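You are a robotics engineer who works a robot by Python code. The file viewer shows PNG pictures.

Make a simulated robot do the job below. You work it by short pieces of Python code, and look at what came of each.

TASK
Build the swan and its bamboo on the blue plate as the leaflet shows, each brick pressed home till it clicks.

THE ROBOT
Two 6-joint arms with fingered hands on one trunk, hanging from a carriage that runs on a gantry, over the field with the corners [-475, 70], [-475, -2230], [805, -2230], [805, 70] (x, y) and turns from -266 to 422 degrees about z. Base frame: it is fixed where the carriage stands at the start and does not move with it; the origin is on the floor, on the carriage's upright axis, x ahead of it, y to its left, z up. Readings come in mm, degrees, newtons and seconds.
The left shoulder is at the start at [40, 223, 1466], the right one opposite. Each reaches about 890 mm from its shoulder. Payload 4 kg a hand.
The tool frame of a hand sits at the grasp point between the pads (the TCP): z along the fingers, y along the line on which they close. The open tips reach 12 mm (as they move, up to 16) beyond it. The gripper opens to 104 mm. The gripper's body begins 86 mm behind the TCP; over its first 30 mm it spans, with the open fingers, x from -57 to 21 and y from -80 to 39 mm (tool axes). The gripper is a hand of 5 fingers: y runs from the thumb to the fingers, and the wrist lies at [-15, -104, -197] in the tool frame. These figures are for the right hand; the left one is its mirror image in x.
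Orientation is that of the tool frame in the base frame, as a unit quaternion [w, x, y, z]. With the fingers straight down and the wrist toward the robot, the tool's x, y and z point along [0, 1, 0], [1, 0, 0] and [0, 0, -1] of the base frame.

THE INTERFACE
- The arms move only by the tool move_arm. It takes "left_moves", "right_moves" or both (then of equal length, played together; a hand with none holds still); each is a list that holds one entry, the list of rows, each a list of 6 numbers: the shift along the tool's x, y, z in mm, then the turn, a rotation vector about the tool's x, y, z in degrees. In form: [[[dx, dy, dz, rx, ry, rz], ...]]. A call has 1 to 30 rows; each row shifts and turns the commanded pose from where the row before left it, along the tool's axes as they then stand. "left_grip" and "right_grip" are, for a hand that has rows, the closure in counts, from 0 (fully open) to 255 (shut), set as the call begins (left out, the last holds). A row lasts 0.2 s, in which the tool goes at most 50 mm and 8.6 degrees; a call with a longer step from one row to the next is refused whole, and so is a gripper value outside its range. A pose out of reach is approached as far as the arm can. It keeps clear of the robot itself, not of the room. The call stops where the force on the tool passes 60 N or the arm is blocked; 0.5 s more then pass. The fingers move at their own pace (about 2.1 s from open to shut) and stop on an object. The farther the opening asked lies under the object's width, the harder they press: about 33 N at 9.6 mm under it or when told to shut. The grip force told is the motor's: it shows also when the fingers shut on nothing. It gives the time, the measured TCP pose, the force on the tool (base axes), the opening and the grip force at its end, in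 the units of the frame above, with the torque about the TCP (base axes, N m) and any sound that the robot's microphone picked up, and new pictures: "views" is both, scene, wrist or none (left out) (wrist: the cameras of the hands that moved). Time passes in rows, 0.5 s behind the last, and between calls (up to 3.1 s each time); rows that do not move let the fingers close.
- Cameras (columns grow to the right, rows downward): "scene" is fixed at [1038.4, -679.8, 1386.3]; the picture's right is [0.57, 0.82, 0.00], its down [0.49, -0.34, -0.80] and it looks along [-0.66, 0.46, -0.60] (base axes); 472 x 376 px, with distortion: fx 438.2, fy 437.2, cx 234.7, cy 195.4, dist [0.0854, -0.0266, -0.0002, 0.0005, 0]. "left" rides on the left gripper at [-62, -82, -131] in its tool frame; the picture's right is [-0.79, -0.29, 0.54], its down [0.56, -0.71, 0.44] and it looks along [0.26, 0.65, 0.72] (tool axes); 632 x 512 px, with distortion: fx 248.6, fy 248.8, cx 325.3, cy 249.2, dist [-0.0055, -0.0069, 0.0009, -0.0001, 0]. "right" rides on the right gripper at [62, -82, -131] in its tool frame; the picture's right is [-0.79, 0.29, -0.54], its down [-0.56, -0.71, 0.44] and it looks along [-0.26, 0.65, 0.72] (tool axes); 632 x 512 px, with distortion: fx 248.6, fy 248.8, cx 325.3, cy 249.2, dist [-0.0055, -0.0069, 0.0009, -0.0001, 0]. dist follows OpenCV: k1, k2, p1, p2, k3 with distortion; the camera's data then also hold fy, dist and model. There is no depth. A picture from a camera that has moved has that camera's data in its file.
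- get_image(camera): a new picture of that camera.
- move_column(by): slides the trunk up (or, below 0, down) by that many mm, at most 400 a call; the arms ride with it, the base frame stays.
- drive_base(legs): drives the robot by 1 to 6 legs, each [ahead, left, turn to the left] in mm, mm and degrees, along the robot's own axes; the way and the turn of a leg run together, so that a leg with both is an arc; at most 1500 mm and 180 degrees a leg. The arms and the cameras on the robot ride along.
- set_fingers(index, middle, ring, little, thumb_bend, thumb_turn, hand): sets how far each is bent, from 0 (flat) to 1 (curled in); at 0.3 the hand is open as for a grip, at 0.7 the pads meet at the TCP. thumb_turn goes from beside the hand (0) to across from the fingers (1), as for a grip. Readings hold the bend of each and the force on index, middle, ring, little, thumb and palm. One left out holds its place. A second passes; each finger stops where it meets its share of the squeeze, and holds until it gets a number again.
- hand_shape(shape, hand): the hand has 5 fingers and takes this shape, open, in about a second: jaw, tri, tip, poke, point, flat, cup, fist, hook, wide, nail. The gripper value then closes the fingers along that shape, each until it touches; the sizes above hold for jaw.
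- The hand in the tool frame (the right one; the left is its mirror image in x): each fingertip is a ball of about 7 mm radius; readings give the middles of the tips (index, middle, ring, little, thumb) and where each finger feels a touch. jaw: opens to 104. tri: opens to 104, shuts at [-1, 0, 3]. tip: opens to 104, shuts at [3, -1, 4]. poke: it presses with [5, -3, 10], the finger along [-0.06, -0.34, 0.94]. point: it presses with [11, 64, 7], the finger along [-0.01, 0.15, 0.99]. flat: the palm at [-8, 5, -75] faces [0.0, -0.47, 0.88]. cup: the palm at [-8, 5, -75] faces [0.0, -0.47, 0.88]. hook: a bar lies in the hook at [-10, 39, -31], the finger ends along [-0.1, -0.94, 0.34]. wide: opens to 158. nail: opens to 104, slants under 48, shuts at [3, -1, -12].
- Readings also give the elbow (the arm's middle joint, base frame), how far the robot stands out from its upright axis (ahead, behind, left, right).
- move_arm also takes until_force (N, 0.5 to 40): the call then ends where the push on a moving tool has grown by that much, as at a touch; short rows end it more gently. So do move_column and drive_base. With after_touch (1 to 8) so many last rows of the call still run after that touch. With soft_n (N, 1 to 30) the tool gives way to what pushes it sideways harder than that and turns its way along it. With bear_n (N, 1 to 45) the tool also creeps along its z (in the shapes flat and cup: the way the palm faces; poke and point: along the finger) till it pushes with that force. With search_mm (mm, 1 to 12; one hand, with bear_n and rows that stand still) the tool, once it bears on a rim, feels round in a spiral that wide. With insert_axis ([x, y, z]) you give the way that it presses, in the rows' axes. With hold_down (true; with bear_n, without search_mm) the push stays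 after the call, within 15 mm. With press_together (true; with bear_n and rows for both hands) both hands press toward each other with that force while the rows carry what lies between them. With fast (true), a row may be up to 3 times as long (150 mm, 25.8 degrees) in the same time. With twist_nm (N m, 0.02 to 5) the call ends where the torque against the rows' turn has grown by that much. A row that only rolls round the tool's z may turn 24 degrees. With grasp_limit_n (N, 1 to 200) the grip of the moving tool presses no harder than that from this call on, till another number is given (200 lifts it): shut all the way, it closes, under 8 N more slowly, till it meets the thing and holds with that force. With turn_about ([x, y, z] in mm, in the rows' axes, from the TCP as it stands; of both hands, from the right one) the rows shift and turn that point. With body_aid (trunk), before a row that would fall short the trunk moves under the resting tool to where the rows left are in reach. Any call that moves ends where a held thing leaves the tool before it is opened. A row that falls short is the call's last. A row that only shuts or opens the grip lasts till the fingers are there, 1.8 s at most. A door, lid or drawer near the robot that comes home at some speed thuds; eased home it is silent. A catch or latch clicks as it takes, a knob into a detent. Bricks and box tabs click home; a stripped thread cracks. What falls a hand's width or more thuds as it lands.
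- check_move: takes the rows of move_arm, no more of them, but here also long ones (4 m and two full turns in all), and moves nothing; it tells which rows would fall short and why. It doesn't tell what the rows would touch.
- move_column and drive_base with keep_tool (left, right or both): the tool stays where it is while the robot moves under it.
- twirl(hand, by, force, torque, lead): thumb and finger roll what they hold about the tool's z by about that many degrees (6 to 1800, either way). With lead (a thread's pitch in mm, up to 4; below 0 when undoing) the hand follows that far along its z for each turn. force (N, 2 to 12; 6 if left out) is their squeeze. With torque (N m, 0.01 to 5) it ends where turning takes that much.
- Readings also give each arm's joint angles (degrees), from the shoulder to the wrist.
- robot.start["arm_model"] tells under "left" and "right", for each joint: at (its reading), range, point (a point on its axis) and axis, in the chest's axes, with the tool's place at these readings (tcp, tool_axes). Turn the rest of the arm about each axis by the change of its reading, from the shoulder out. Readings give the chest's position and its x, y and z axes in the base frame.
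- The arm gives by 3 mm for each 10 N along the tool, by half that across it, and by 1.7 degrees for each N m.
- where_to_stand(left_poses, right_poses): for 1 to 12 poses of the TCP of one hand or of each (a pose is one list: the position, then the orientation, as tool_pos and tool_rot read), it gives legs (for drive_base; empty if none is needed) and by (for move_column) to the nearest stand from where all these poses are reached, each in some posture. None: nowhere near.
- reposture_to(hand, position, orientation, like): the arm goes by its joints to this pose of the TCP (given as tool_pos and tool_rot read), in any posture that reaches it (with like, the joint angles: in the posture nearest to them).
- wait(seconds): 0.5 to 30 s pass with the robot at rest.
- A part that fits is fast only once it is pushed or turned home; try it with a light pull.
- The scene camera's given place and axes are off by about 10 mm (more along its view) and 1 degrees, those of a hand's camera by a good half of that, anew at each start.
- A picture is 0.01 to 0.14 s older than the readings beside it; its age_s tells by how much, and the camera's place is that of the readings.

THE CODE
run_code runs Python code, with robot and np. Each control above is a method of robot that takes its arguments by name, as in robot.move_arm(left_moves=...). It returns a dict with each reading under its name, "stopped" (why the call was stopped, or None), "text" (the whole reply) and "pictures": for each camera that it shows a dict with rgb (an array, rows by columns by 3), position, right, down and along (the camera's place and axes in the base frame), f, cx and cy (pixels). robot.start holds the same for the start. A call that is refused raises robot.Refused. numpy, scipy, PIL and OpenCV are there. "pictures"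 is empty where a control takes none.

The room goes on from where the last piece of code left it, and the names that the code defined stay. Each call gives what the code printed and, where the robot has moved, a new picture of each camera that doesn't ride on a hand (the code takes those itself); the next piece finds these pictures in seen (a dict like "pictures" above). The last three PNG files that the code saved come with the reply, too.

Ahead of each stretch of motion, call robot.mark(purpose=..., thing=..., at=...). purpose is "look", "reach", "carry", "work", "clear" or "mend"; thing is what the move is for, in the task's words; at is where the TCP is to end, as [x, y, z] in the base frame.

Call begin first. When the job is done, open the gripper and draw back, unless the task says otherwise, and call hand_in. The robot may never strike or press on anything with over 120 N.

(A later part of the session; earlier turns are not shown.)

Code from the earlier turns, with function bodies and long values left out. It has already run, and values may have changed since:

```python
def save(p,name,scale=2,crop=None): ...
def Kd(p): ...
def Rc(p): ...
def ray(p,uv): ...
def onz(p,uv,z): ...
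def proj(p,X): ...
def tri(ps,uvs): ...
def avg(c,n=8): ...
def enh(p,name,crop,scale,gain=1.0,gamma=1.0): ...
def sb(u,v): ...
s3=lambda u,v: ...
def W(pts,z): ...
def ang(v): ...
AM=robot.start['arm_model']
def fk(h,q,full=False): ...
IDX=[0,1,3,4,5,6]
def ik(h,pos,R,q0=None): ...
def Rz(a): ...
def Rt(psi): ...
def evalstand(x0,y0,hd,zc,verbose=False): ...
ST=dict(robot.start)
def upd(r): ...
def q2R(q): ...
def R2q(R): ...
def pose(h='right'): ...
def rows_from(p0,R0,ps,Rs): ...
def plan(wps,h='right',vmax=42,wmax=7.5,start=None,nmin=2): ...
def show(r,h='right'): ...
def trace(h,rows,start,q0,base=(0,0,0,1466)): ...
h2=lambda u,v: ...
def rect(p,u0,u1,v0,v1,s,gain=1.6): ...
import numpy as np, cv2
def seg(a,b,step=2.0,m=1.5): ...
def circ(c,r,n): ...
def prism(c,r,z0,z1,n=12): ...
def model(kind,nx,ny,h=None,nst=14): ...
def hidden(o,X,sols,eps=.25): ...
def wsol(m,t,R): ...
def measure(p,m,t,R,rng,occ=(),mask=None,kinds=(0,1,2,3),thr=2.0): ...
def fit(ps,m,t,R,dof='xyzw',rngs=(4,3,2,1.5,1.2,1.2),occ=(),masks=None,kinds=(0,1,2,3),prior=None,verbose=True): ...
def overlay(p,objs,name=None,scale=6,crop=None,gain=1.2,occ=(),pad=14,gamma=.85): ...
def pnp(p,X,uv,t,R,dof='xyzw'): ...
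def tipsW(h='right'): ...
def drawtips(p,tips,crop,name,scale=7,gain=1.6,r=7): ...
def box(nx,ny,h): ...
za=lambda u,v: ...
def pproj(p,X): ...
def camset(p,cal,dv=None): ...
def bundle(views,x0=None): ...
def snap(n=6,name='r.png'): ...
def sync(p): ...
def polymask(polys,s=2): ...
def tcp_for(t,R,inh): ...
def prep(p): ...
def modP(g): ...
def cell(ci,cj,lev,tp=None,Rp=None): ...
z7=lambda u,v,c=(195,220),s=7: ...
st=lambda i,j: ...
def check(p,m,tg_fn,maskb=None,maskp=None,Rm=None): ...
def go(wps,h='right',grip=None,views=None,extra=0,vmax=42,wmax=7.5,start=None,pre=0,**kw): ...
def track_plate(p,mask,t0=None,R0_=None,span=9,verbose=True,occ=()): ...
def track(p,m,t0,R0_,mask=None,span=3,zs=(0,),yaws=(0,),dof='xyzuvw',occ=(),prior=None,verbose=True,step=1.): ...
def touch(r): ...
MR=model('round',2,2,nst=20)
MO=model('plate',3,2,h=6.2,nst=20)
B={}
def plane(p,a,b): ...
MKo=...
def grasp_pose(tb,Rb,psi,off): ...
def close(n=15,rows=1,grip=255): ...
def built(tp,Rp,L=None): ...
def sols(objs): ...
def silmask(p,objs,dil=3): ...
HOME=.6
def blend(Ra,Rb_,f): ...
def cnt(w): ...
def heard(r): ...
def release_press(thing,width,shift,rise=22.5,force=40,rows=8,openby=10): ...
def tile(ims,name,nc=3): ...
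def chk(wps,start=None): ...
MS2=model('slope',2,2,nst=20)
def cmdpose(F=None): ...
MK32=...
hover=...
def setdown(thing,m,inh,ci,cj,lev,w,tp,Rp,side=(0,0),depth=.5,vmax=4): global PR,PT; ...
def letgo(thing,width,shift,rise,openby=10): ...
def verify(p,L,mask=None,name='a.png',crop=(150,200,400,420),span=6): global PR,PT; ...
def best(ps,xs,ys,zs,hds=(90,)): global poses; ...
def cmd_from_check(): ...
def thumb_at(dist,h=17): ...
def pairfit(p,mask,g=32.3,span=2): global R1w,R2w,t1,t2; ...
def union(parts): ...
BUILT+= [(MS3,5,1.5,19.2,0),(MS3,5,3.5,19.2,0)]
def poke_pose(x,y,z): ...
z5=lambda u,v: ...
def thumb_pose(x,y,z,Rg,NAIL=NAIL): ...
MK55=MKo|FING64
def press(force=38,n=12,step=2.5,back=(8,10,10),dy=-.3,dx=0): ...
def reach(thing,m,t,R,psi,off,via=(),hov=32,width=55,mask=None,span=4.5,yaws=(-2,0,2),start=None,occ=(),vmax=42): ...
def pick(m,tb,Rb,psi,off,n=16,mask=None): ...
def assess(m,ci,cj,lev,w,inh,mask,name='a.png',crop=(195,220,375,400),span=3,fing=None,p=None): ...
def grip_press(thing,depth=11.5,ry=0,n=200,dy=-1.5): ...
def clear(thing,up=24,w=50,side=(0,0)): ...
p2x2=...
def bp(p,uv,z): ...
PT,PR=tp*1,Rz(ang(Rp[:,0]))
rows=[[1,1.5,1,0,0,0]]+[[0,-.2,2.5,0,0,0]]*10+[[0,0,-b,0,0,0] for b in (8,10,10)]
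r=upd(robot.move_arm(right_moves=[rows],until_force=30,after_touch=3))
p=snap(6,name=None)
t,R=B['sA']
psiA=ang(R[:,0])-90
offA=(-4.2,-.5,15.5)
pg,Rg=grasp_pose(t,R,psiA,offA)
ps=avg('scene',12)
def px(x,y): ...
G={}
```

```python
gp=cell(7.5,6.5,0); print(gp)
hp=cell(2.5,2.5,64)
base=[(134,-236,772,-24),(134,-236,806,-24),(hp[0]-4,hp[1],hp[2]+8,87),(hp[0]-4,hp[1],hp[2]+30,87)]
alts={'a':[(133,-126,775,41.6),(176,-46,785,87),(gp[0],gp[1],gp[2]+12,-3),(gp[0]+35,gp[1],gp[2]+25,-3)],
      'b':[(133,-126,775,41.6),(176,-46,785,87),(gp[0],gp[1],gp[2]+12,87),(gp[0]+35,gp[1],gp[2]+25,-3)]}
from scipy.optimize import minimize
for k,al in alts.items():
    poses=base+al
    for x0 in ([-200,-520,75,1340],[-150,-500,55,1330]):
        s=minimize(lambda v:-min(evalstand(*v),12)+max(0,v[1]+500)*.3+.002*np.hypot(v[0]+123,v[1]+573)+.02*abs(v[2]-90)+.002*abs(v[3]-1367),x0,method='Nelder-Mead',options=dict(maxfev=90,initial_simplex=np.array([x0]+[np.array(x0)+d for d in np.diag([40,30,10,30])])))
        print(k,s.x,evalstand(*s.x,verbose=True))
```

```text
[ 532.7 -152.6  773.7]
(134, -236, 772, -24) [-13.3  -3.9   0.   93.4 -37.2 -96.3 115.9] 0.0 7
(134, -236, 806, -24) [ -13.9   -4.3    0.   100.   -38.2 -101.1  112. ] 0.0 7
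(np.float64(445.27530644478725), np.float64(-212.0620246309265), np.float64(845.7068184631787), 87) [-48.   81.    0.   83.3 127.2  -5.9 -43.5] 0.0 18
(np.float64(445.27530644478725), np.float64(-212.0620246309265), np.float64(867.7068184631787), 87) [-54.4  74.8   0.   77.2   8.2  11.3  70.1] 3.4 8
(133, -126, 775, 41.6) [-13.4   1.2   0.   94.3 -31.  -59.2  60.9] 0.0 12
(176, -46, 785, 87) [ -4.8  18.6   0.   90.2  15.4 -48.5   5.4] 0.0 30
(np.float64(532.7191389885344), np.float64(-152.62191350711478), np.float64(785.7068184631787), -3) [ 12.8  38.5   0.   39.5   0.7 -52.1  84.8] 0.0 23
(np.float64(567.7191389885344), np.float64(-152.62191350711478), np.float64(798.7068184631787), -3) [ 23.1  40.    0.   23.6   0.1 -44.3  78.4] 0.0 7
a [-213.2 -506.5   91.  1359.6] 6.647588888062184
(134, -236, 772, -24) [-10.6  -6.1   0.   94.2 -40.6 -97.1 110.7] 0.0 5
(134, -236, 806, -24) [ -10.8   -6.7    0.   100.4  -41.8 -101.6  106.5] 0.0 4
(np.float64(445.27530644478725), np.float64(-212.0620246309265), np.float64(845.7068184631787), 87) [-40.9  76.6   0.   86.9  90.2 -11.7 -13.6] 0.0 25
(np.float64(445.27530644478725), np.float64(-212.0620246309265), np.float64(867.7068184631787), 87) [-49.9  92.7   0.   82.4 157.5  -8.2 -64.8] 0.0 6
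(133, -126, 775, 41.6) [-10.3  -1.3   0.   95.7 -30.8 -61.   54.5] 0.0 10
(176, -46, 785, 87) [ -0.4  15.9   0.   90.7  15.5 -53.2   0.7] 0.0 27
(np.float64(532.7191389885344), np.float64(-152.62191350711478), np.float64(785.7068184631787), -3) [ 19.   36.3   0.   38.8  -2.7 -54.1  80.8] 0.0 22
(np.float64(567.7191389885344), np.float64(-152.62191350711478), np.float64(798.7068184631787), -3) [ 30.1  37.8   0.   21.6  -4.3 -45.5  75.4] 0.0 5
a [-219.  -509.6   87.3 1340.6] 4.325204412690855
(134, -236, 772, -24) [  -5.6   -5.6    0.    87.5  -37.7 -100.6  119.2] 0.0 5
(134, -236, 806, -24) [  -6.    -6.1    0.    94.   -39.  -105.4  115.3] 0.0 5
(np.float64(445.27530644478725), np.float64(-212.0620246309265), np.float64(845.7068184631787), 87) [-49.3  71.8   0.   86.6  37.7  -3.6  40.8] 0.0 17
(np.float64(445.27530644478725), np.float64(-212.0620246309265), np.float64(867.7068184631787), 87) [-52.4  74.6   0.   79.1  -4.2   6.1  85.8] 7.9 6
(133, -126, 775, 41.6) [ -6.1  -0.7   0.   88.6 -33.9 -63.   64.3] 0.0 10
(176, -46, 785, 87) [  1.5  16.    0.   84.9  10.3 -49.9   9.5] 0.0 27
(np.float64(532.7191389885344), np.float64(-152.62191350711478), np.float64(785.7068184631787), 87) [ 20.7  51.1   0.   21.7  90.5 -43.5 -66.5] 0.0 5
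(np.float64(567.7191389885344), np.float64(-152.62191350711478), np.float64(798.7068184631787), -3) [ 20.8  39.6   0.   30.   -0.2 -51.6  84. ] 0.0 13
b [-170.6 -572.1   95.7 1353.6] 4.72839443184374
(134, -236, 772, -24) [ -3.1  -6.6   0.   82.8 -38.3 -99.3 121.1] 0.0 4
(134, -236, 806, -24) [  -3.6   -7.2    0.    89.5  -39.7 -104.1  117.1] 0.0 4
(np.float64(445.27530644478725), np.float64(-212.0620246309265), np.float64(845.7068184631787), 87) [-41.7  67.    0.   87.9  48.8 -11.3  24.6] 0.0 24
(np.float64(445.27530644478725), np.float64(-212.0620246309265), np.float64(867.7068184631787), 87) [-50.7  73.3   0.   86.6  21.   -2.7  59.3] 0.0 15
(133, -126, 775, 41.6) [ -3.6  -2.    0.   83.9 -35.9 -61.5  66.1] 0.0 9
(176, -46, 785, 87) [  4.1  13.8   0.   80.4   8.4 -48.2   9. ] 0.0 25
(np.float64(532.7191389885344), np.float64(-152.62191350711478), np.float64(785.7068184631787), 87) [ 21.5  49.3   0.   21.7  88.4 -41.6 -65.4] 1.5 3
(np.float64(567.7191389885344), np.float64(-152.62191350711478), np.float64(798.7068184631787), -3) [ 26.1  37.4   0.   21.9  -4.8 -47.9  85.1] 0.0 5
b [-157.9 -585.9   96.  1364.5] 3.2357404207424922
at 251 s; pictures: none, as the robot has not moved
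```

```python
def evalstand2(x0,y0,hd,zc,poses,verbose=False):
    Rb=Rz(hd); worst=1e9
    rg=np.array(AM['right']['range'])[IDX]
    for x,y,z,psi in poses:
        pos=Rb.T@np.array([x-x0,y-y0,z-zc]); rel=psi-hd
        q0=[0,15,0,85,0.4*rel,-50-0.4*abs(rel),-rel]
        q,e=ik('right',pos,Rt(rel),q0)
        m=np.minimum(q[IDX]-rg[:,0],rg[:,1]-q[IDX]); m[3]=min(m[3],30+m[3]); m[2]-=15; m[4]=min(m[4],-q[5]-12)
        mm=m.min()-e
        if verbose: print(np.round((x,y,z,psi)),q,round(e,1),round(mm))
        worst=min(worst,mm)
    return worst
P1=[(134,-236,772,-24),(134,-236,806,-24),(160,-230,830,0)]
P2=[(445,-212,846,87),(445,-212,868,87),(133,-126,775,41.6),(176,-46,785,87),(533,-152,786,87),(533,-152,830,87),(533,-117,800,87)]
P3=[(445,-212,846,87),(445,-212,868,87),(133,-126,775,41.6),(176,-46,785,87),(533,-152,786,-3),(533,-152,830,-3),(568,-152,800,-3)]
for st_ in [(-250,-573,90.3,1367),(-280,-573,90.3,1367),(-250,-620,90.3,1367)]:
    print(st_,evalstand2(*st_,P1,True))
for P in (P2,P3):
  for x0 in ([-120,-560,90.3,1367],):
    s=minimize(lambda v:-min(evalstand2(v[0],v[1],90.3,1367,P),20)+max(0,v[1]+500)*.3,x0[:2],method='Nelder-Mead',options=dict(maxfev=50,initial_simplex=np.array([x0[:2]]+[np.array(x0[:2])+d for d in np.diag([40,30])])))
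    print(s.x,evalstand2(*s.x,90.3,1367,P,True))
print(evalstand2(-123,-573,90.3,1367,P2,True))
```

```text
[ 134 -236  772  -24] [ -1.7   1.3   0.   81.  -32.2 -95.4 115.7] 0.0 12
[ 134 -236  806  -24] [  -2.4    1.4    0.    88.   -32.5 -100.7  112.3] 0.0 12
[ 160 -230  830    0] [ -8.9   6.    0.   98.1 -31.1 -90.   91.4] 0.0 17
(-250, -573, 90.3, 1367) 12.253676471956286
[ 134 -236  772  -24] [ -1.5   5.3   0.   80.5 -28.3 -94.7 115.3] 0.0 16
[ 134 -236  806  -24] [  -2.4    5.9    0.    87.6  -28.1 -100.3  112.3] 0.0 15
[ 160 -230  830    0] [ -9.2  11.1   0.   97.5 -26.  -89.6  92.5] 0.0 22
(-280, -573, 90.3, 1367) 14.69077560672554
[ 134 -236  772  -24] [  6.4   1.2   0.   71.7 -32.3 -94.3 116.2] 0.0 12
[ 134 -236  806  -24] [  5.6   1.3   0.   79.  -32.6 -99.7 112.7] 0.0 12
[ 160 -230  830    0] [ -1.    5.3   0.   90.2 -31.7 -89.6  90.7] 0.0 16
(-250, -620, 90.3, 1367) 12.153868659402447
[ 445 -212  846   87] [-33.2  62.    0.   91.   53.9 -20.5  10.6] 0.0 9
[ 445 -212  868   87] [-40.1  68.8   0.   93.9  47.6 -15.4  24. ] 0.0 3
[ 133. -126.  775.   42.] [ -4.6  -7.7   0.   84.1 -40.4 -58.   61.8] 0.0 3
[176 -46 785  87] [  4.6   7.8   0.   81.8   6.1 -49.4   2.9] 0.0 19
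[ 533 -152  786   87] [ 16.   46.4   0.   36.3  80.6 -41.4 -54.9] 0.0 19
[ 533 -152  830   87] [  3.2  52.1   0.   56.   78.  -40.5 -37.2] 0.0 28
[ 533 -117  800   87] [ 31.   44.2   0.   21.3  75.6 -43.5 -62.3] 1.0 3
[-154.9 -555.2] 3.347409849064306
[ 445 -212  846   87] [-31.2  62.    0.   89.2  58.3 -21.5   5.8] 0.0 10
[ 445 -212  868   87] [-37.8  68.5   0.   92.5  53.8 -16.7  17.4] 0.0 5
[ 133. -126.  775.   42.] [ -4.   -6.4   0.   83.7 -39.  -58.2  61.6] 0.0 5
[176 -46 785  87] [  5.4   8.9   0.   80.6   7.4 -49.1   2.4] 0.0 20
[ 533 -152  786   -3] [ 21.3  31.5   0.   35.1  -9.2 -54.4  87.2] 0.0 18
[ 533 -152  830   -3] [ 14.7  35.1   0.   51.8  -3.3 -65.6  85.7] 0.0 35
[ 568 -152  800   -3] [ 29.5  33.7   0.   21.8  -9.6 -47.5  83.4] 0.0 5
[-163.7 -559.3] 4.637626267575949
[ 445 -212  846   87] [-29.2  57.    0.   94.2  45.3 -26.7  14.6] 0.0 15
[ 445 -212  868   87] [-34.3  63.    0.   97.4  42.3 -23.8  24.1] 0.0 12
[ 133. -126.  775.   42.] [ -1.6 -11.    0.   80.1 -44.  -57.8  63.2] 3.0 -3
[176 -46 785  87] [  7.5   3.3   0.   78.7   1.2 -49.3   3.5] 0.0 14
[ 533 -152  786   87] [  9.3  44.6   0.   49.5  71.8 -38.9 -40.5] 0.0 27
[ 533 -152  830   87] [  0.9  50.    0.   63.5  69.2 -39.6 -27. ] 0.0 28
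[ 533 -117  800   87] [ 18.2  42.6   0.   42.9  67.4 -41.8 -42.2] 0.0 26
-3.008785638555397
at 251 s; pictures: none, as the robot has not moved
```

```python
ps=avg('scene',6)
for nm,uv,z in [('wall foot',(20,238),0),('wall foot',(67,225),0),('wall foot',(110,213),0),('table back corner',(207,48),758),('tray near-left bottom',(205,62),758),('tray top',(165,24),830),('table left front',(50,72),758)]:
    print(nm,onz(ps,uv,z) if True else '')
enh(ps,'s.png',(0,0,472,376),3,1.2)
pl=avg('left',4); enh(pl,'l.png',(0,0,632,512),2,1.3); print(pose('left'))
```

```text
wall foot [[-770.2 -623.     0. ]]
wall foot [[-739.6 -421.3    0. ]]
wall foot [[-709.8 -220.2    0. ]]
table back corner [[-574.1  296.1  758. ]]
tray near-left bottom [[-439.5  202.8  758. ]]
tray top [[-747.1  195.6  830. ]]
table left front [[-665.1 -330.7  758. ]]
(array([-406.9, -161.1, 1020.4]), array([[-1., -0.,  0.],
       [-0.,  1.,  0.],
       [-0.,  0., -1.]]))
at 251 s; pictures: s.png, l.png
```

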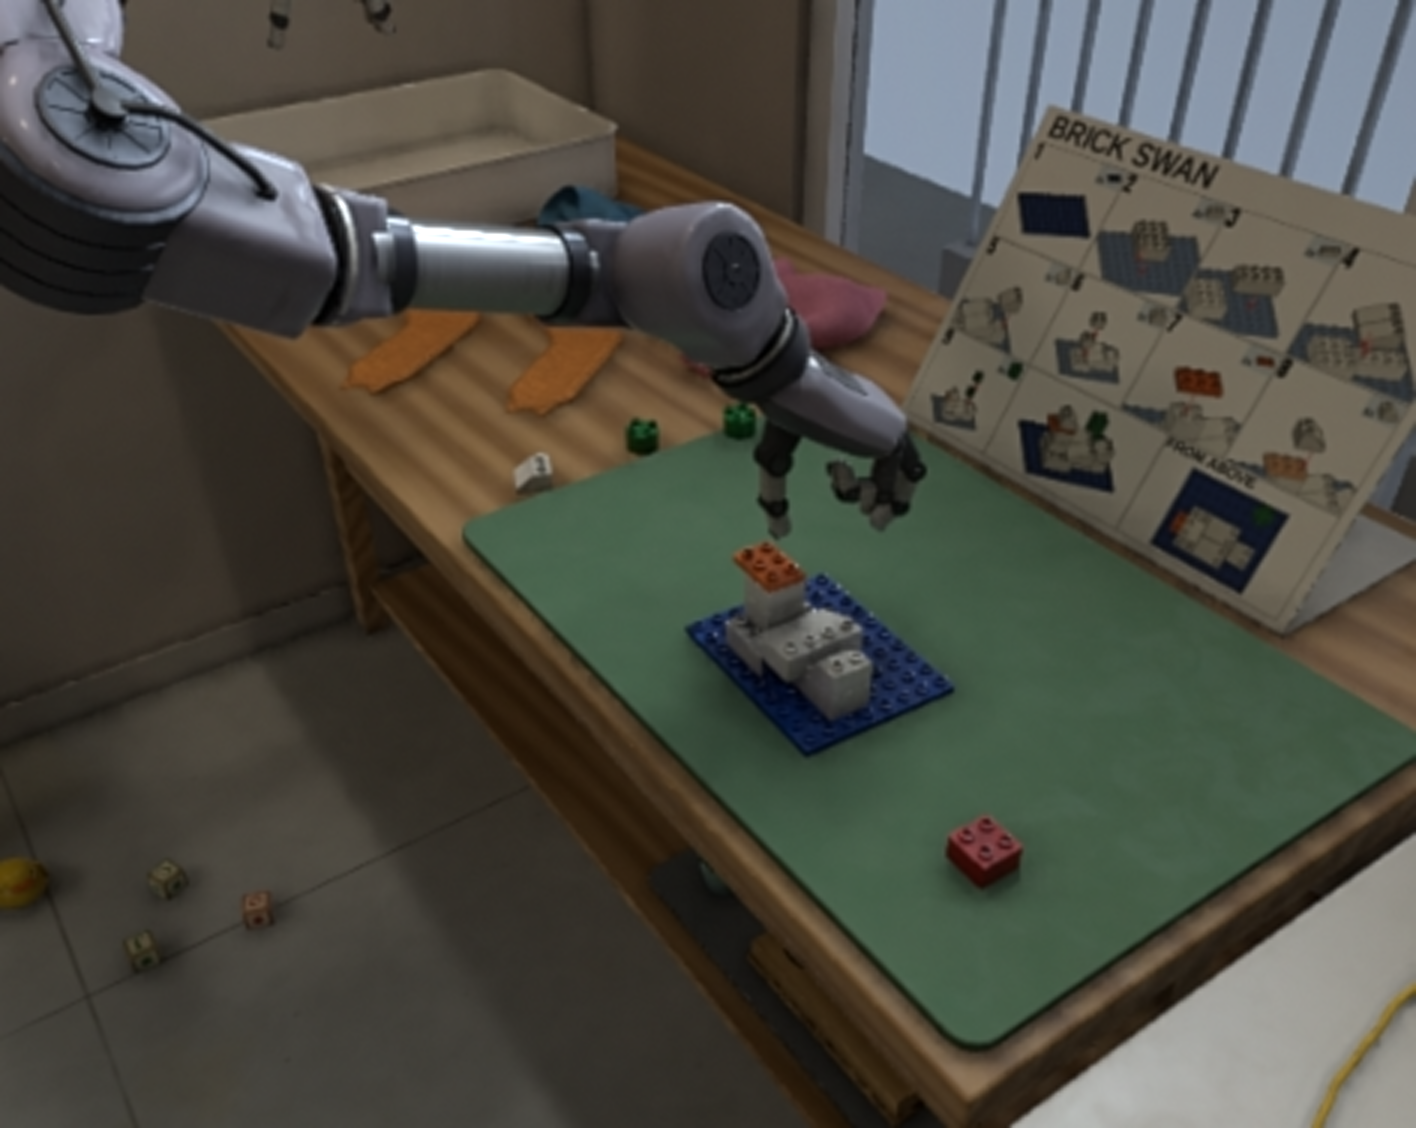

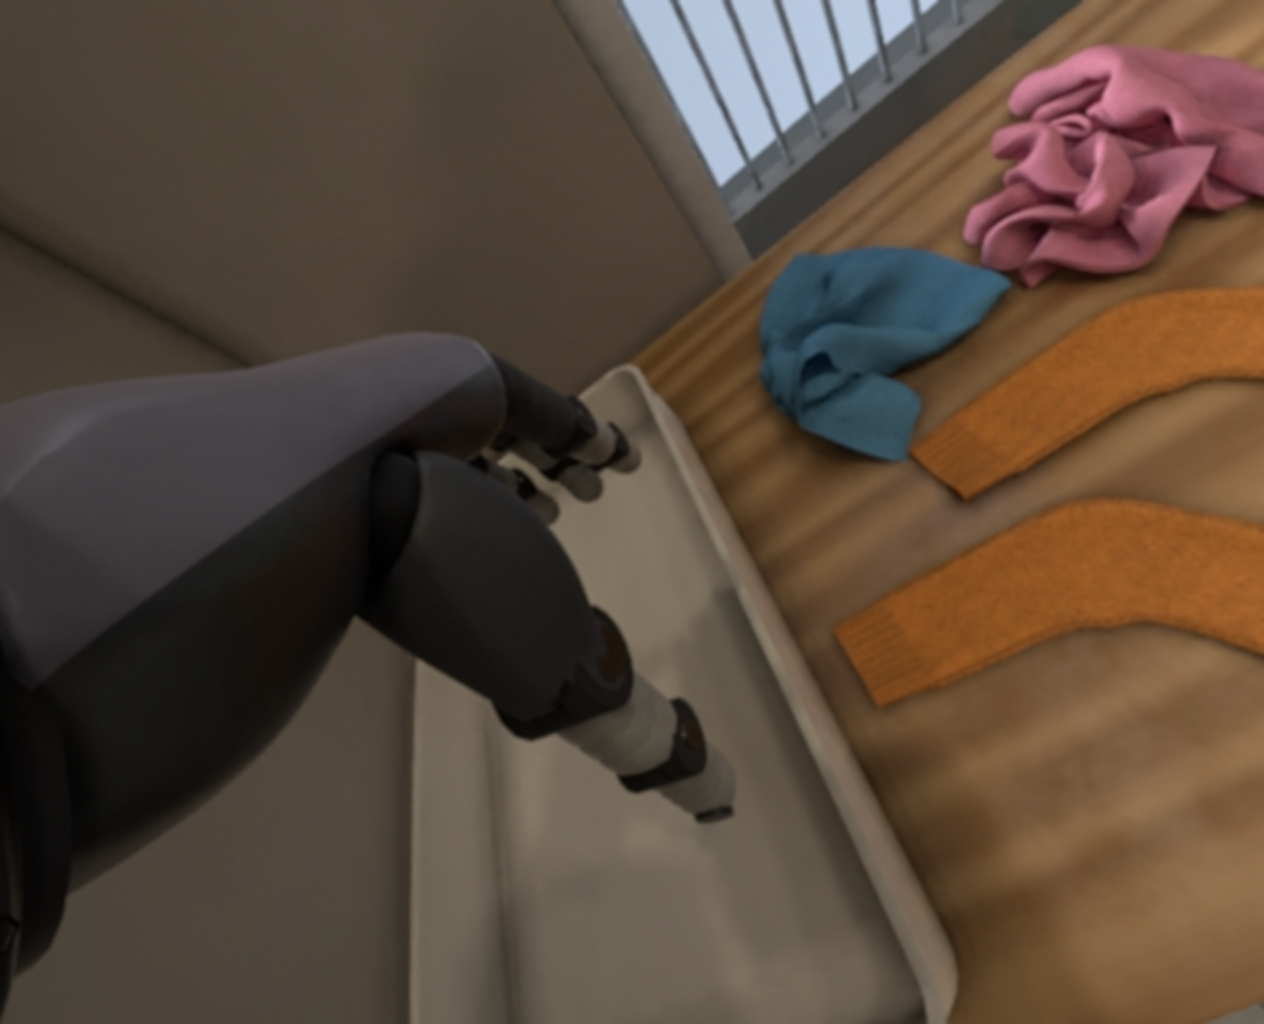

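```python
t,R=B['sA']; pg,Rg=grasp_pose(t,R,psiA,offA)
robot.mark(purpose='reach',thing='white head slope',at=list(map(float,pg)))
r=upd(robot.drive_base(legs=[[0,118,0]])); show(r); print(r['robot x, y, heading'])
via=[(np.array([215,-215,850.]),Rt(15))]
chk(via+[(pg+[0,0,34],Rg),(pg+[-8,3,0],Rg)])
```

```text
t 253.0 stopped None | pos [ 339.6 -174.6  876.9] psi 72.39 zax [-0.005, -0.021, -1.0] F [-0.1, -0.2, 1.0] T [0.0, 0.03, -0.02] w 54.7 gf 0.1 ff [0.1, 0.0, 0.0, 0.0, 0.0, 0.0]
   > stops so far: 1
[-241.5, -575.5, 90.3]
every row is in reach
right fingertips at the last pose, as now bent (base frame): [[161.0, -238.0, 769.0], [153.0, -256.0, 769.0], [109.0, -254.0, 828.0], [100.0, -267.0, 835.0], [94.0, -218.0, 770.0]]
at 253 s; pictures: scene
```

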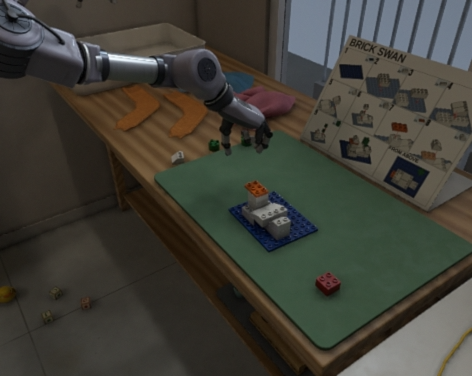

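```python
offA=(-4.2,4.5,15.5)
p,tb,Rb=reach('white head slope',MS2,t,R,psiA,offA,via=via,hov=32,width=42,mask=MKo|MK32)
enh(p,'b.png',(200,190,400,390),6,1.3)
```

```text
t 256.4 stopped None | pos [ 128.7 -232.8  804.5] psi -24.24 zax [0.001, 0.003, -1.0] F [-0.1, -0.2, -0.5] T [-0.01, 0.02, 0.01] w 42.4 gf 0.0 ff [0.1, 0.1, 0.1, 0.0, 0.0, 0.0]
   > right joints allow a turn about the tool's z of: [30.0, -240.0]
   > stops so far: 1
[-1.7, -0.4, 0.0, 87.0, -34.4, -100.6, 112.8]
fit [130.76, -241.24, 758.26] yaw 65.89 tilt [0.0, 0.0] n 153 med 0.13
in hand [-7.5  4.7 45.8]
at 256 s; pictures: scene, r.png, a.png, b.png
```

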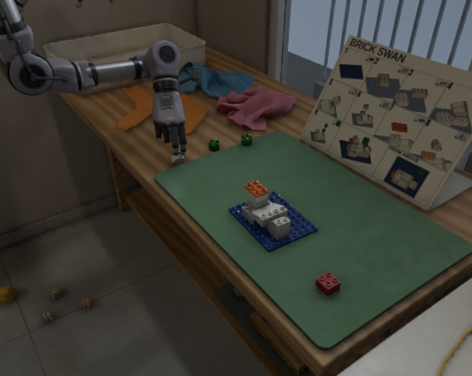

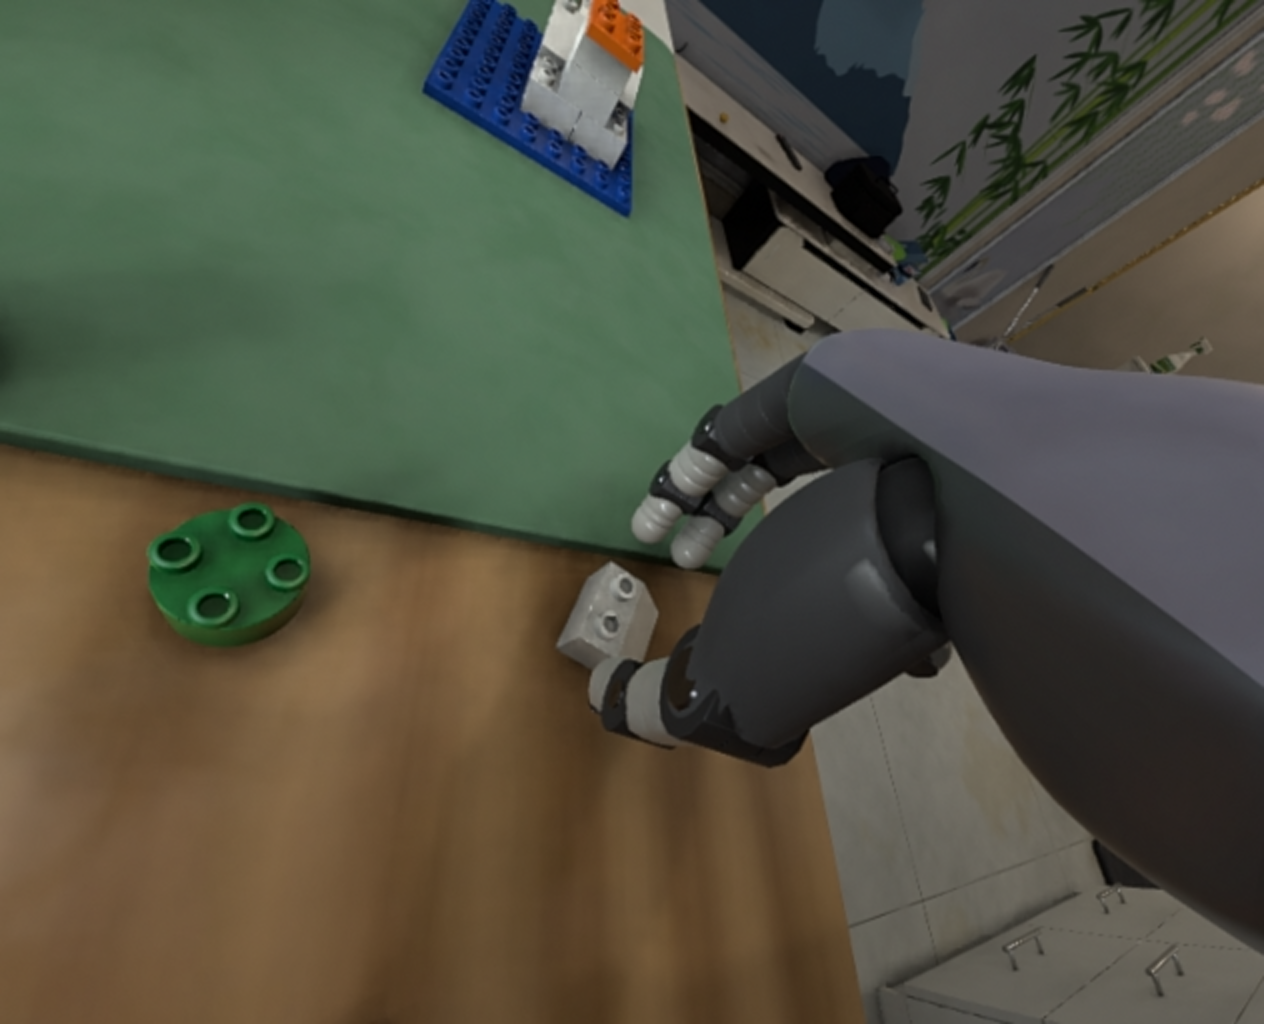

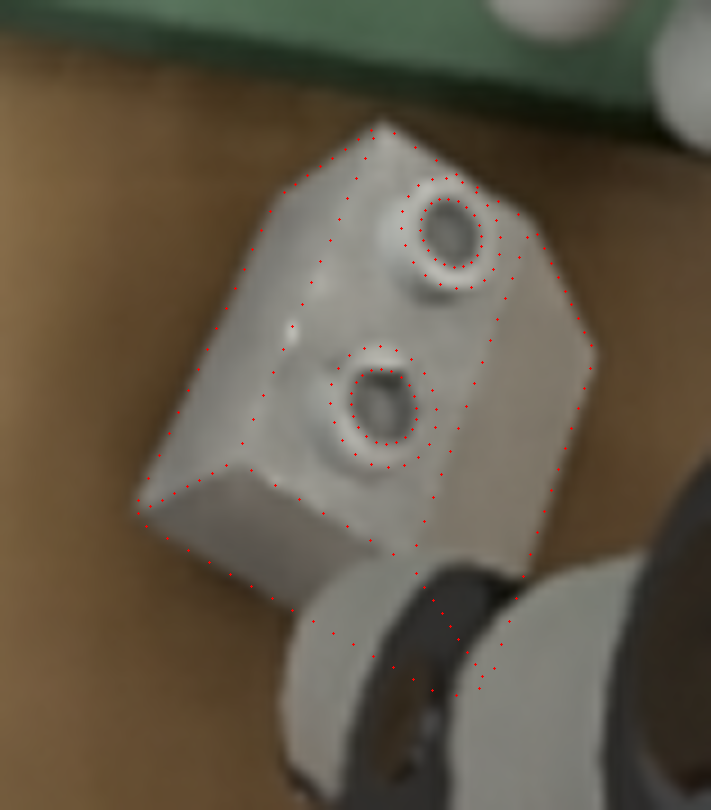

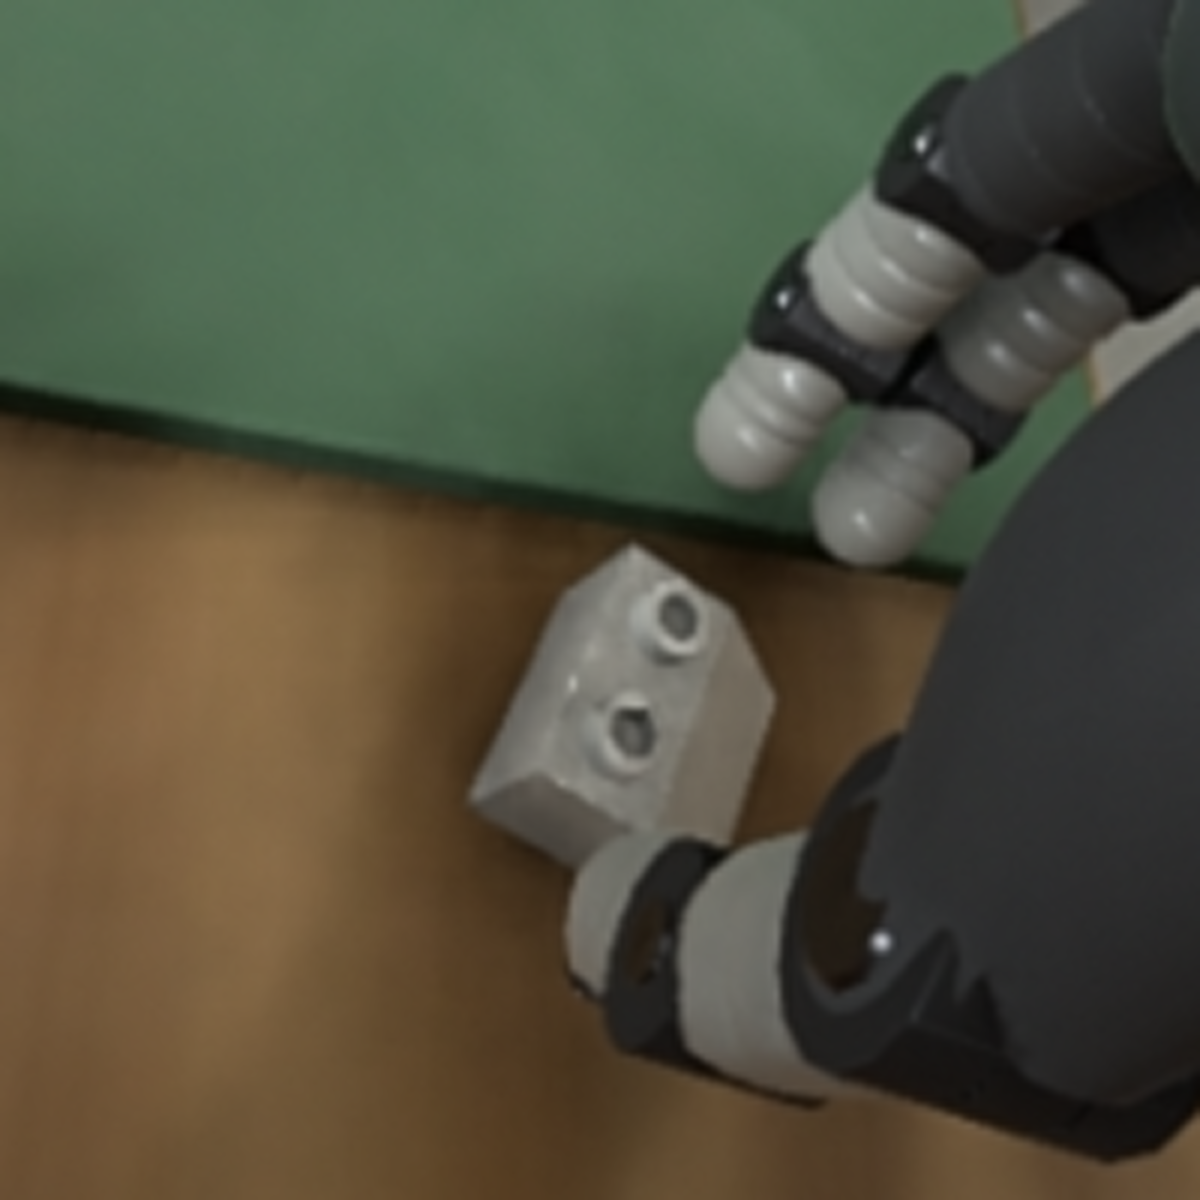

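```python
def px6(x,y): return np.array([200+(x+.5)/6-.5,190+(y+.5)/6-.5])
top=[px6(*u) for u in [(200,418),(400,458),(600,497),(780,534)]]; bot=[px6(*u) for u in [(200,448),(400,487),(600,525),(780,558)]]
print('bottom edge',[bp(p,u,758.3) for u in bot])
for z in (763,765,767): print(z,[bp(p,u,z) for u in top])
pg,Rg=grasp_pose(tb,Rb,psiA,offA); print(pg,[pg+Rg@np.array(x) for x in ST['right_fingertips']])
print(MS2['sol'][0])
tg1,Rg1=track(p,MR,G['g1'][0]+[0,0,1.3],G['g1'][1],None,span=4,zs=(0,),yaws=(-3,0,3),dof='xyzw'); overlay(p,[(MR,tg1,Rg1)],'a.png',9,gain=1.4)
```

```text
bottom edge [array([ 162.9, -184.6]), array([ 162.6, -210. ]), array([ 162.5, -239.1]), array([ 162.6, -269.4])]
763 [array([ 164.4, -183.2]), array([ 164.3, -208.1]), array([ 164.4, -236.7]), array([ 164.1, -266.4])]
765 [array([ 163.4, -182.7]), array([ 163.3, -207.3]), array([ 163.4, -235.6]), array([ 163.1, -264.9])]
767 [array([ 162.4, -182.3]), array([ 162.3, -206.6]), array([ 162.4, -234.5]), array([ 162.1, -263.5])]
[ 128.4 -235.6  773.8] [array([ 157.5, -240.3,  769.4]), array([ 149.8, -256. ,  769.9]), array([ 111.1, -255.9,  828.7]), array([ 101.6, -270.2,  835.3]), array([ 102. , -224.1,  770.4])]
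(array([[ 0. ,  1. ,  0. ],
       [ 0. , -1. ,  0. ],
       [ 0. ,  0. , -1. ],
       [ 1. ,  0. , -0. ],
       [ 0. ,  0. ,  1. ],
       [-0.6,  0. ,  0.8],
       [-1. ,  0. , -0. ]]), array([15.8, 15.8,  0. , 15.8, 18.9, 15. , 15.8]))
fit [132.34, -126.33, 758.04] yaw 41.73 tilt [0.0, 0.0] n 200 med 0.25
at 256 s; pictures: a.png
```

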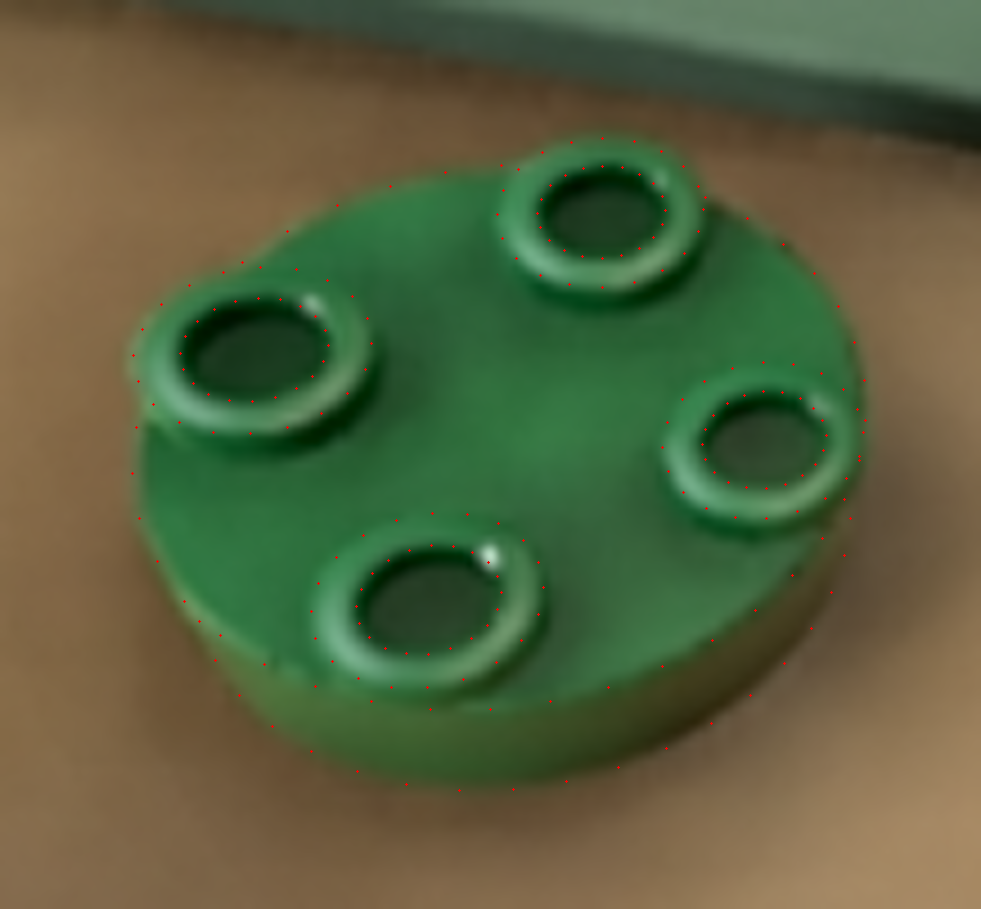

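```python
pa,Rg=grasp_pose(tb,Rb,psiA,(-4.2,3.0,22)); pg,_=grasp_pose(tb,Rb,psiA,(-4.2,4.8,15.5))
robot.mark(purpose='reach',thing='white head slope',at=list(map(float,pg)))
r=go([(pa+[0,0,12],Rg),(pa,Rg)],vmax=10); touch(r)
p=snap(3,name=None); p_,R_=sync(p)
tb2,Rb2=track(p,MS2,tb,Rb,MKo|MK32,span=2,zs=(0,),dof='xyzw'); print('in hand',R_.T@(tb2-p_))
pg,_=grasp_pose(tb2,Rb2,psiA,(-4.2,4.8,15.5))
r=go([(pg,Rg)],vmax=3.5,grip=cnt(35),pre=1,until_force=6); touch(r)
p=snap(3,name=None); p_,R_=sync(p)
tb2,Rb2=track(p,MS2,tb2,Rb2,MKo|MK32,span=3,zs=(0,),yaws=(-4,0,4),dof='xyzw'); print('in hand',R_.T@(tb2-p_)); overlay(p,[(MS2,tb2,Rb2)],'a.png',8,crop=(240,220,390,370),gain=1.3)
```

```text
t 257.4 stopped None | pos [ 129.1 -236.7  780.5] psi -24.08 zax [0.002, 0.001, -1.0] F [0.0, 0.7, -0.4] T [-0.01, -0.03, 0.01] w 42.2 gf 0.0 ff [0.2, 0.0, 0.1, 0.1, 0.0, 0.1]
   > right joints allow a turn about the tool's z of: [40.0, -250.0]
   > stops so far: 1
   tips [[7.5, 27.4, 4.5], [-9.9, 27.9, 3.9], [-25.6, -7.5, -54.9], [-42.5, -10.3, -61.5], [-0.3, -28.7, 3.4]] touch None meanF None
fit [130.9, -241.87, 757.6] yaw 65.85 tilt [0.0, 0.0] n 164 med 0.13
in hand [-3.4  2.8 22.3]
t 258.9 stopped None | pos [ 127.6 -235.   776. ] psi -23.67 zax [-0.002, -0.008, -1.0] F [-1.9, -1.1, 3.6] T [-0.02, -0.1, -0.03] w 36.5 gf 0.1 ff [3.8, 0.0, 0.0, 0.0, 0.0, 0.0]
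   > right joints allow a turn about the tool's z of: [40.0, -250.0]
   > stops so far: 1
   tips [[8.0, 23.5, 3.7], [-9.0, 23.8, 4.2], [-25.6, -7.5, -54.9], [-42.5, -10.3, -61.5], [0.4, -25.8, 2.2]] touch [[11.8, 30.1, 6.0], None, None, None, None] meanF None
fit [129.54, -240.58, 756.6] yaw 68.06 tilt [0.0, 0.0] n 163 med 0.13
in hand [-4.1  2.5 17.5]
at 259 s; pictures: scene, a.png
```

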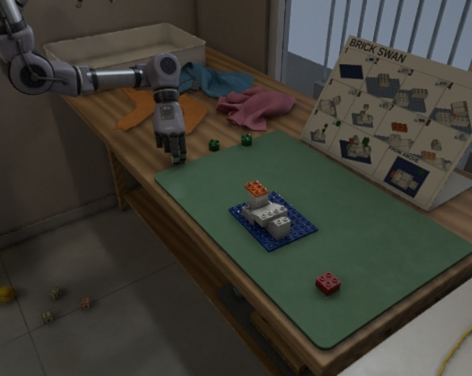

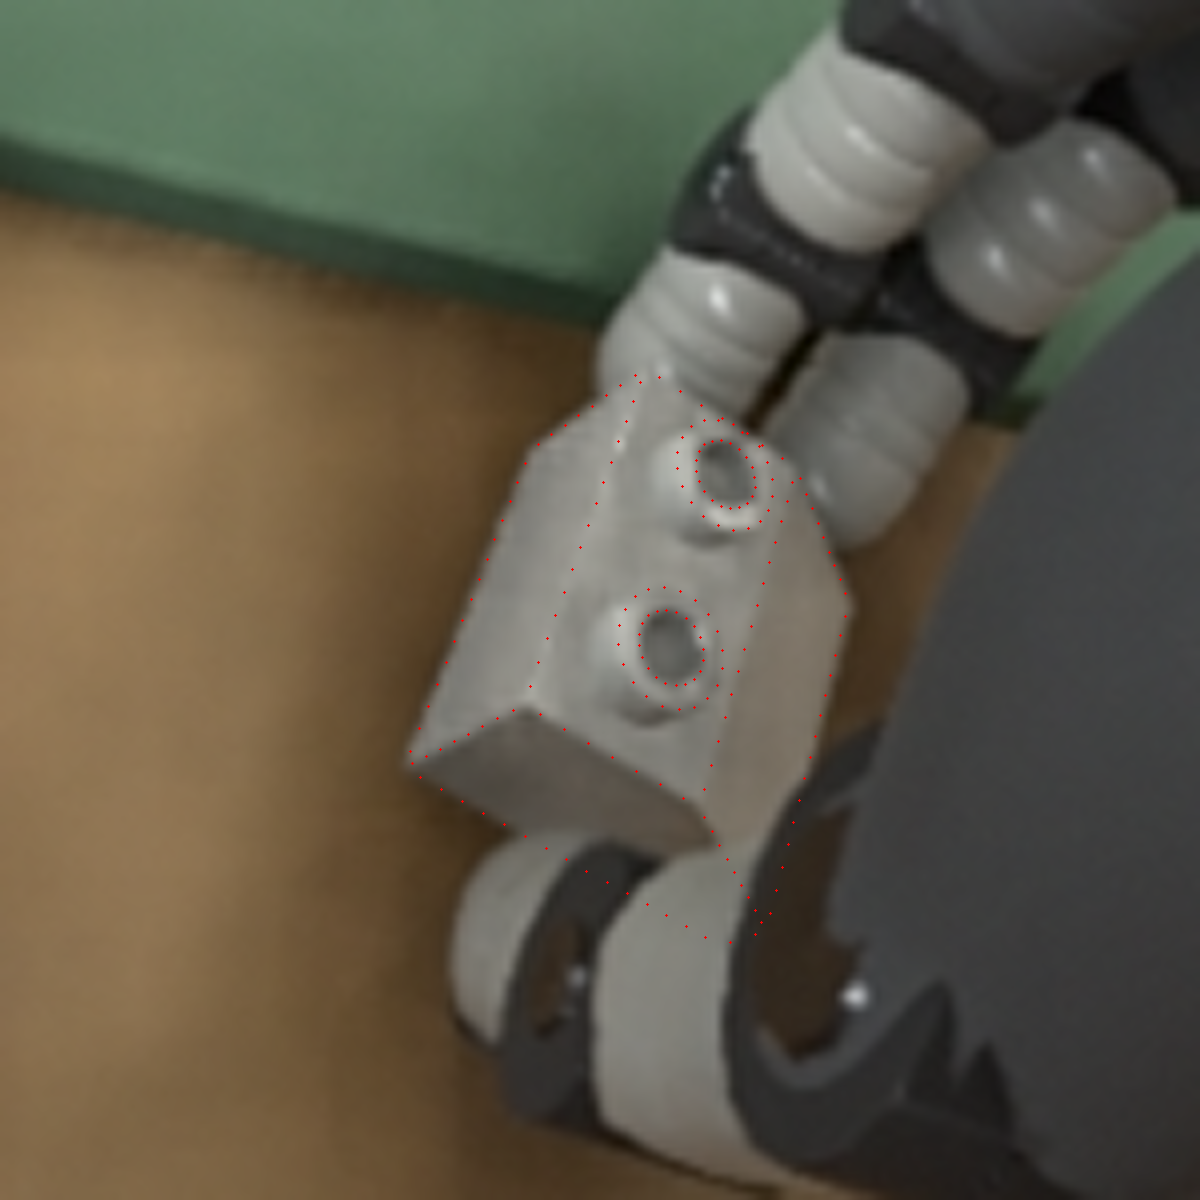

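```python
r=upd(robot.move_arm(right_moves=[[[0,-2,0,0,0,0],[0]*6,[0]*6]],right_grip=255,grasp_limit_n=16)); show(r); touch(r)
p=snap(4,name=None); p_,R_=sync(p)
tb,Rb=track(p,MS2,tb2+R_@[0,-3,0],Rb2,MK32,span=3,zs=(0,1),yaws=(-3,0,3),prior=[0,0,0,.3,.3,0]); inh=(R_.T@(tb-p_),R_.T@Rb); print('in hand',inh[0]); overlay(p,[(MS2,tb,Rb)],'a.png',8,crop=(240,220,390,370),gain=1.3)
```

```text
t 260.0 stopped None | pos [ 124.9 -235.2  774.4] psi -23.67 zax [-0.003, -0.007, -1.0] F [0.3, -0.2, 0.1] T [-0.02, -0.04, 0.02] w 29.0 gf 15.9 ff [6.2, 6.6, 0.0, 0.1, 12.8, 0.0]
   > right joints allow a turn about the tool's z of: [40.0, -250.0]
   > stops so far: 1
   tips [[7.1, 20.9, 3.0], [-10.3, 20.5, 4.4], [-25.7, -5.4, -58.5], [-42.8, -10.8, -65.0], [0.3, -21.5, 2.4]] touch [[7.8, 17.3, 3.1], [-9.8, 14.9, 4.3], None, None, [0.0, -15.5, 2.0]] meanF [0.16, 0.13, 0.15]
fit [126.64, -238.67, 759.16] yaw 65.19 tilt [0.7, 0.2] n 164 med 0.13
in hand [-3.6  0.8 15.5]
at 260 s; pictures: scene, a.png
```

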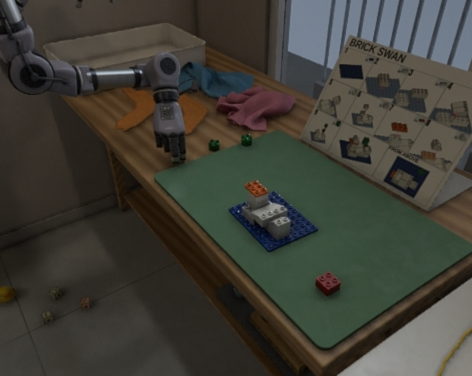

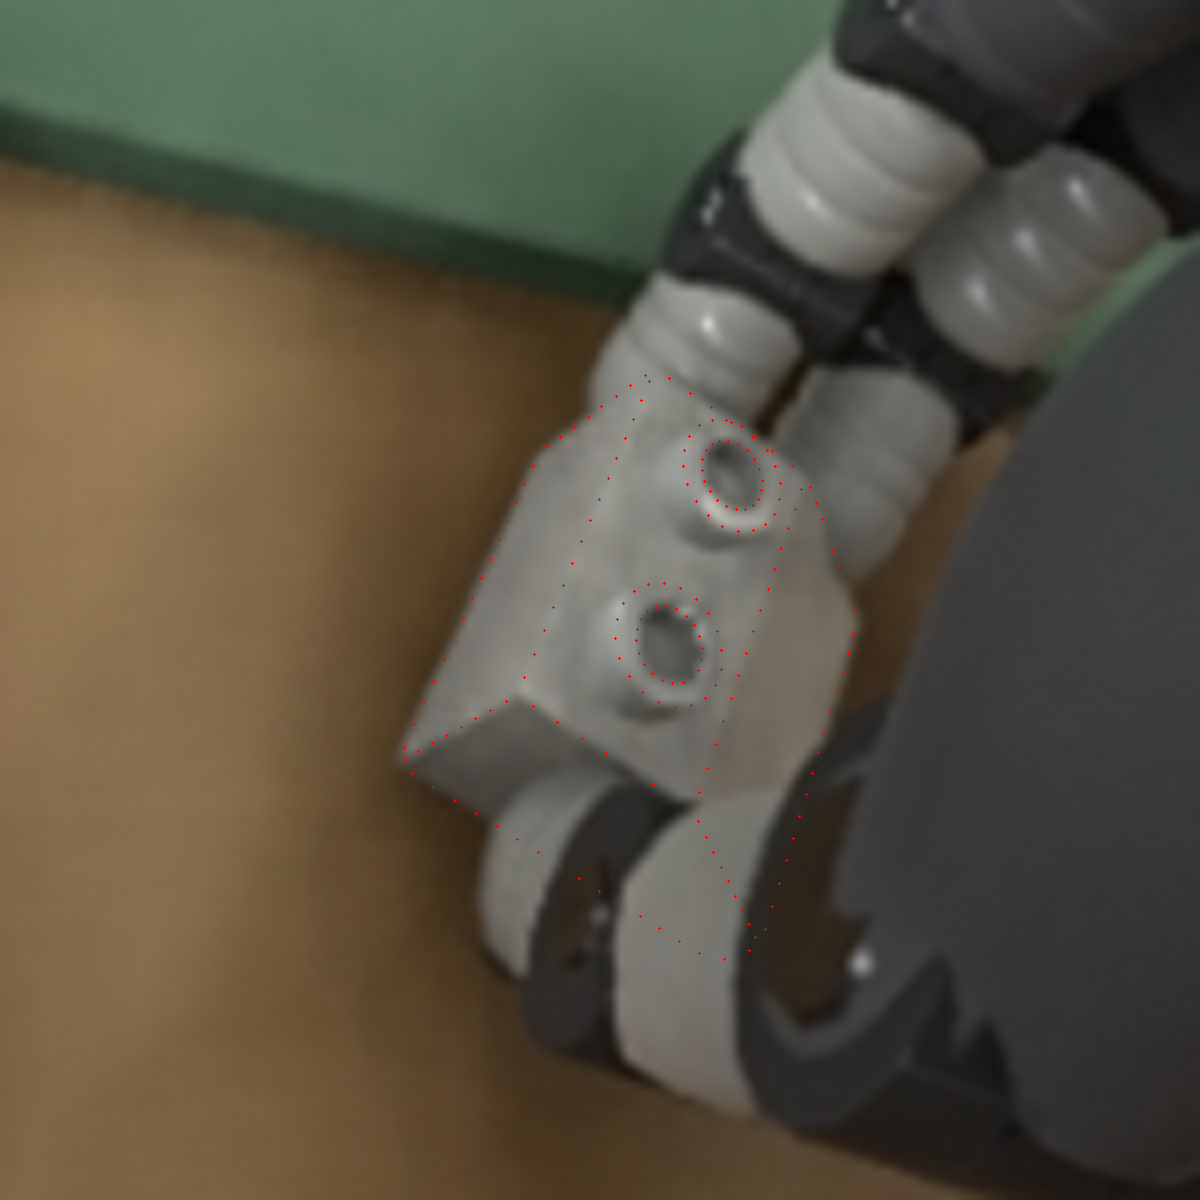

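```python
ph,Rh=tcp_for(cell(2.5,2.5,64+HOME),PR@Rz(180),inh); print(ph,ang(Rh[:,1]),Rh[:,2])
robot.mark(purpose='carry',thing='white head slope',at=list(map(float,ph)))
D=112
w=[(p_+[-1,0,22],R_),(np.array([200,-228,845.]),Rt(22)),(ph+[-D,0,17],Rh)]
chk(w)
r=go(w,vmax=36,extra=0); touch(r)
assert not r['stopped']
r=upd(robot.drive_base(legs=[[0,-D,0]])); show(r); print(r['robot x, y, heading'],ST['right_joint angles'])
p=snap(6,name='r.png')
inh,tp,Rp,tb,Rb=hover(p,MS2,inh,MK32,2.5,2.5,64,180,crop=(175,200,395,420))
```

```text
[ 445.7 -212.9  853.8] 88.0067011234847 [-0.  0. -1.]
every row is in reach
right fingertips at the last pose, as now bent (base frame): [[327.0, -192.0, 867.0], [344.0, -194.0, 866.0], [359.0, -222.0, 928.0], [375.0, -226.0, 935.0], [332.0, -235.0, 868.0]]
t 263.7 stopped None | pos [ 331.9 -213.4  870.6] psi 87.71 zax [-0.004, 0.01, -1.0] F [-0.6, -0.7, 0.8] T [0.01, -0.05, 0.01] w 26.9 gf 16.0 ff [7.1, 7.0, 0.1, 0.0, 14.0, 0.1]
   > right joints allow a turn about the tool's z of: [150.0, 0.0]
   > stops so far: 1
   tips [[6.8, 20.2, 4.4], [-10.3, 20.5, 4.4], [-27.5, -5.0, -67.1], [-42.4, -7.1, -69.8], [0.9, -21.3, 2.6]] touch [[7.0, 16.1, 3.7], [-10.8, 14.7, 3.5], None, None, [0.2, -15.4, 2.9]] meanF None
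t 265.3 stopped None | pos [ 444.2 -213.6  869.9] psi 87.71 zax [-0.004, 0.01, -1.0] F [0.2, -0.7, 0.5] T [0.0, -0.04, 0.02] w 26.9 gf 16.3 ff [7.1, 7.0, 0.1, 0.1, 14.1, 0.0]
   > stops so far: 1
[-131.5, -571.4, 90.2] [-35.5, 64.9, 0.0, 96.5, 45.1, -20.9, 22.6]
fit [449.02, -215.08, 852.19] yaw 176.18 tilt [-0.3, 0.5] n 153 med 0.12
in hand [-3.7  0.3 15.9]
fit [482.18, -198.63, 766.55] yaw -3.34 tilt [-0.2, -0.4] n 714 med 0.13
held - home [ 0.1 -1.7 15.4] rot [-0.9 -0.2 -0.5]
at 265 s; pictures: scene, r.png, a.png
```

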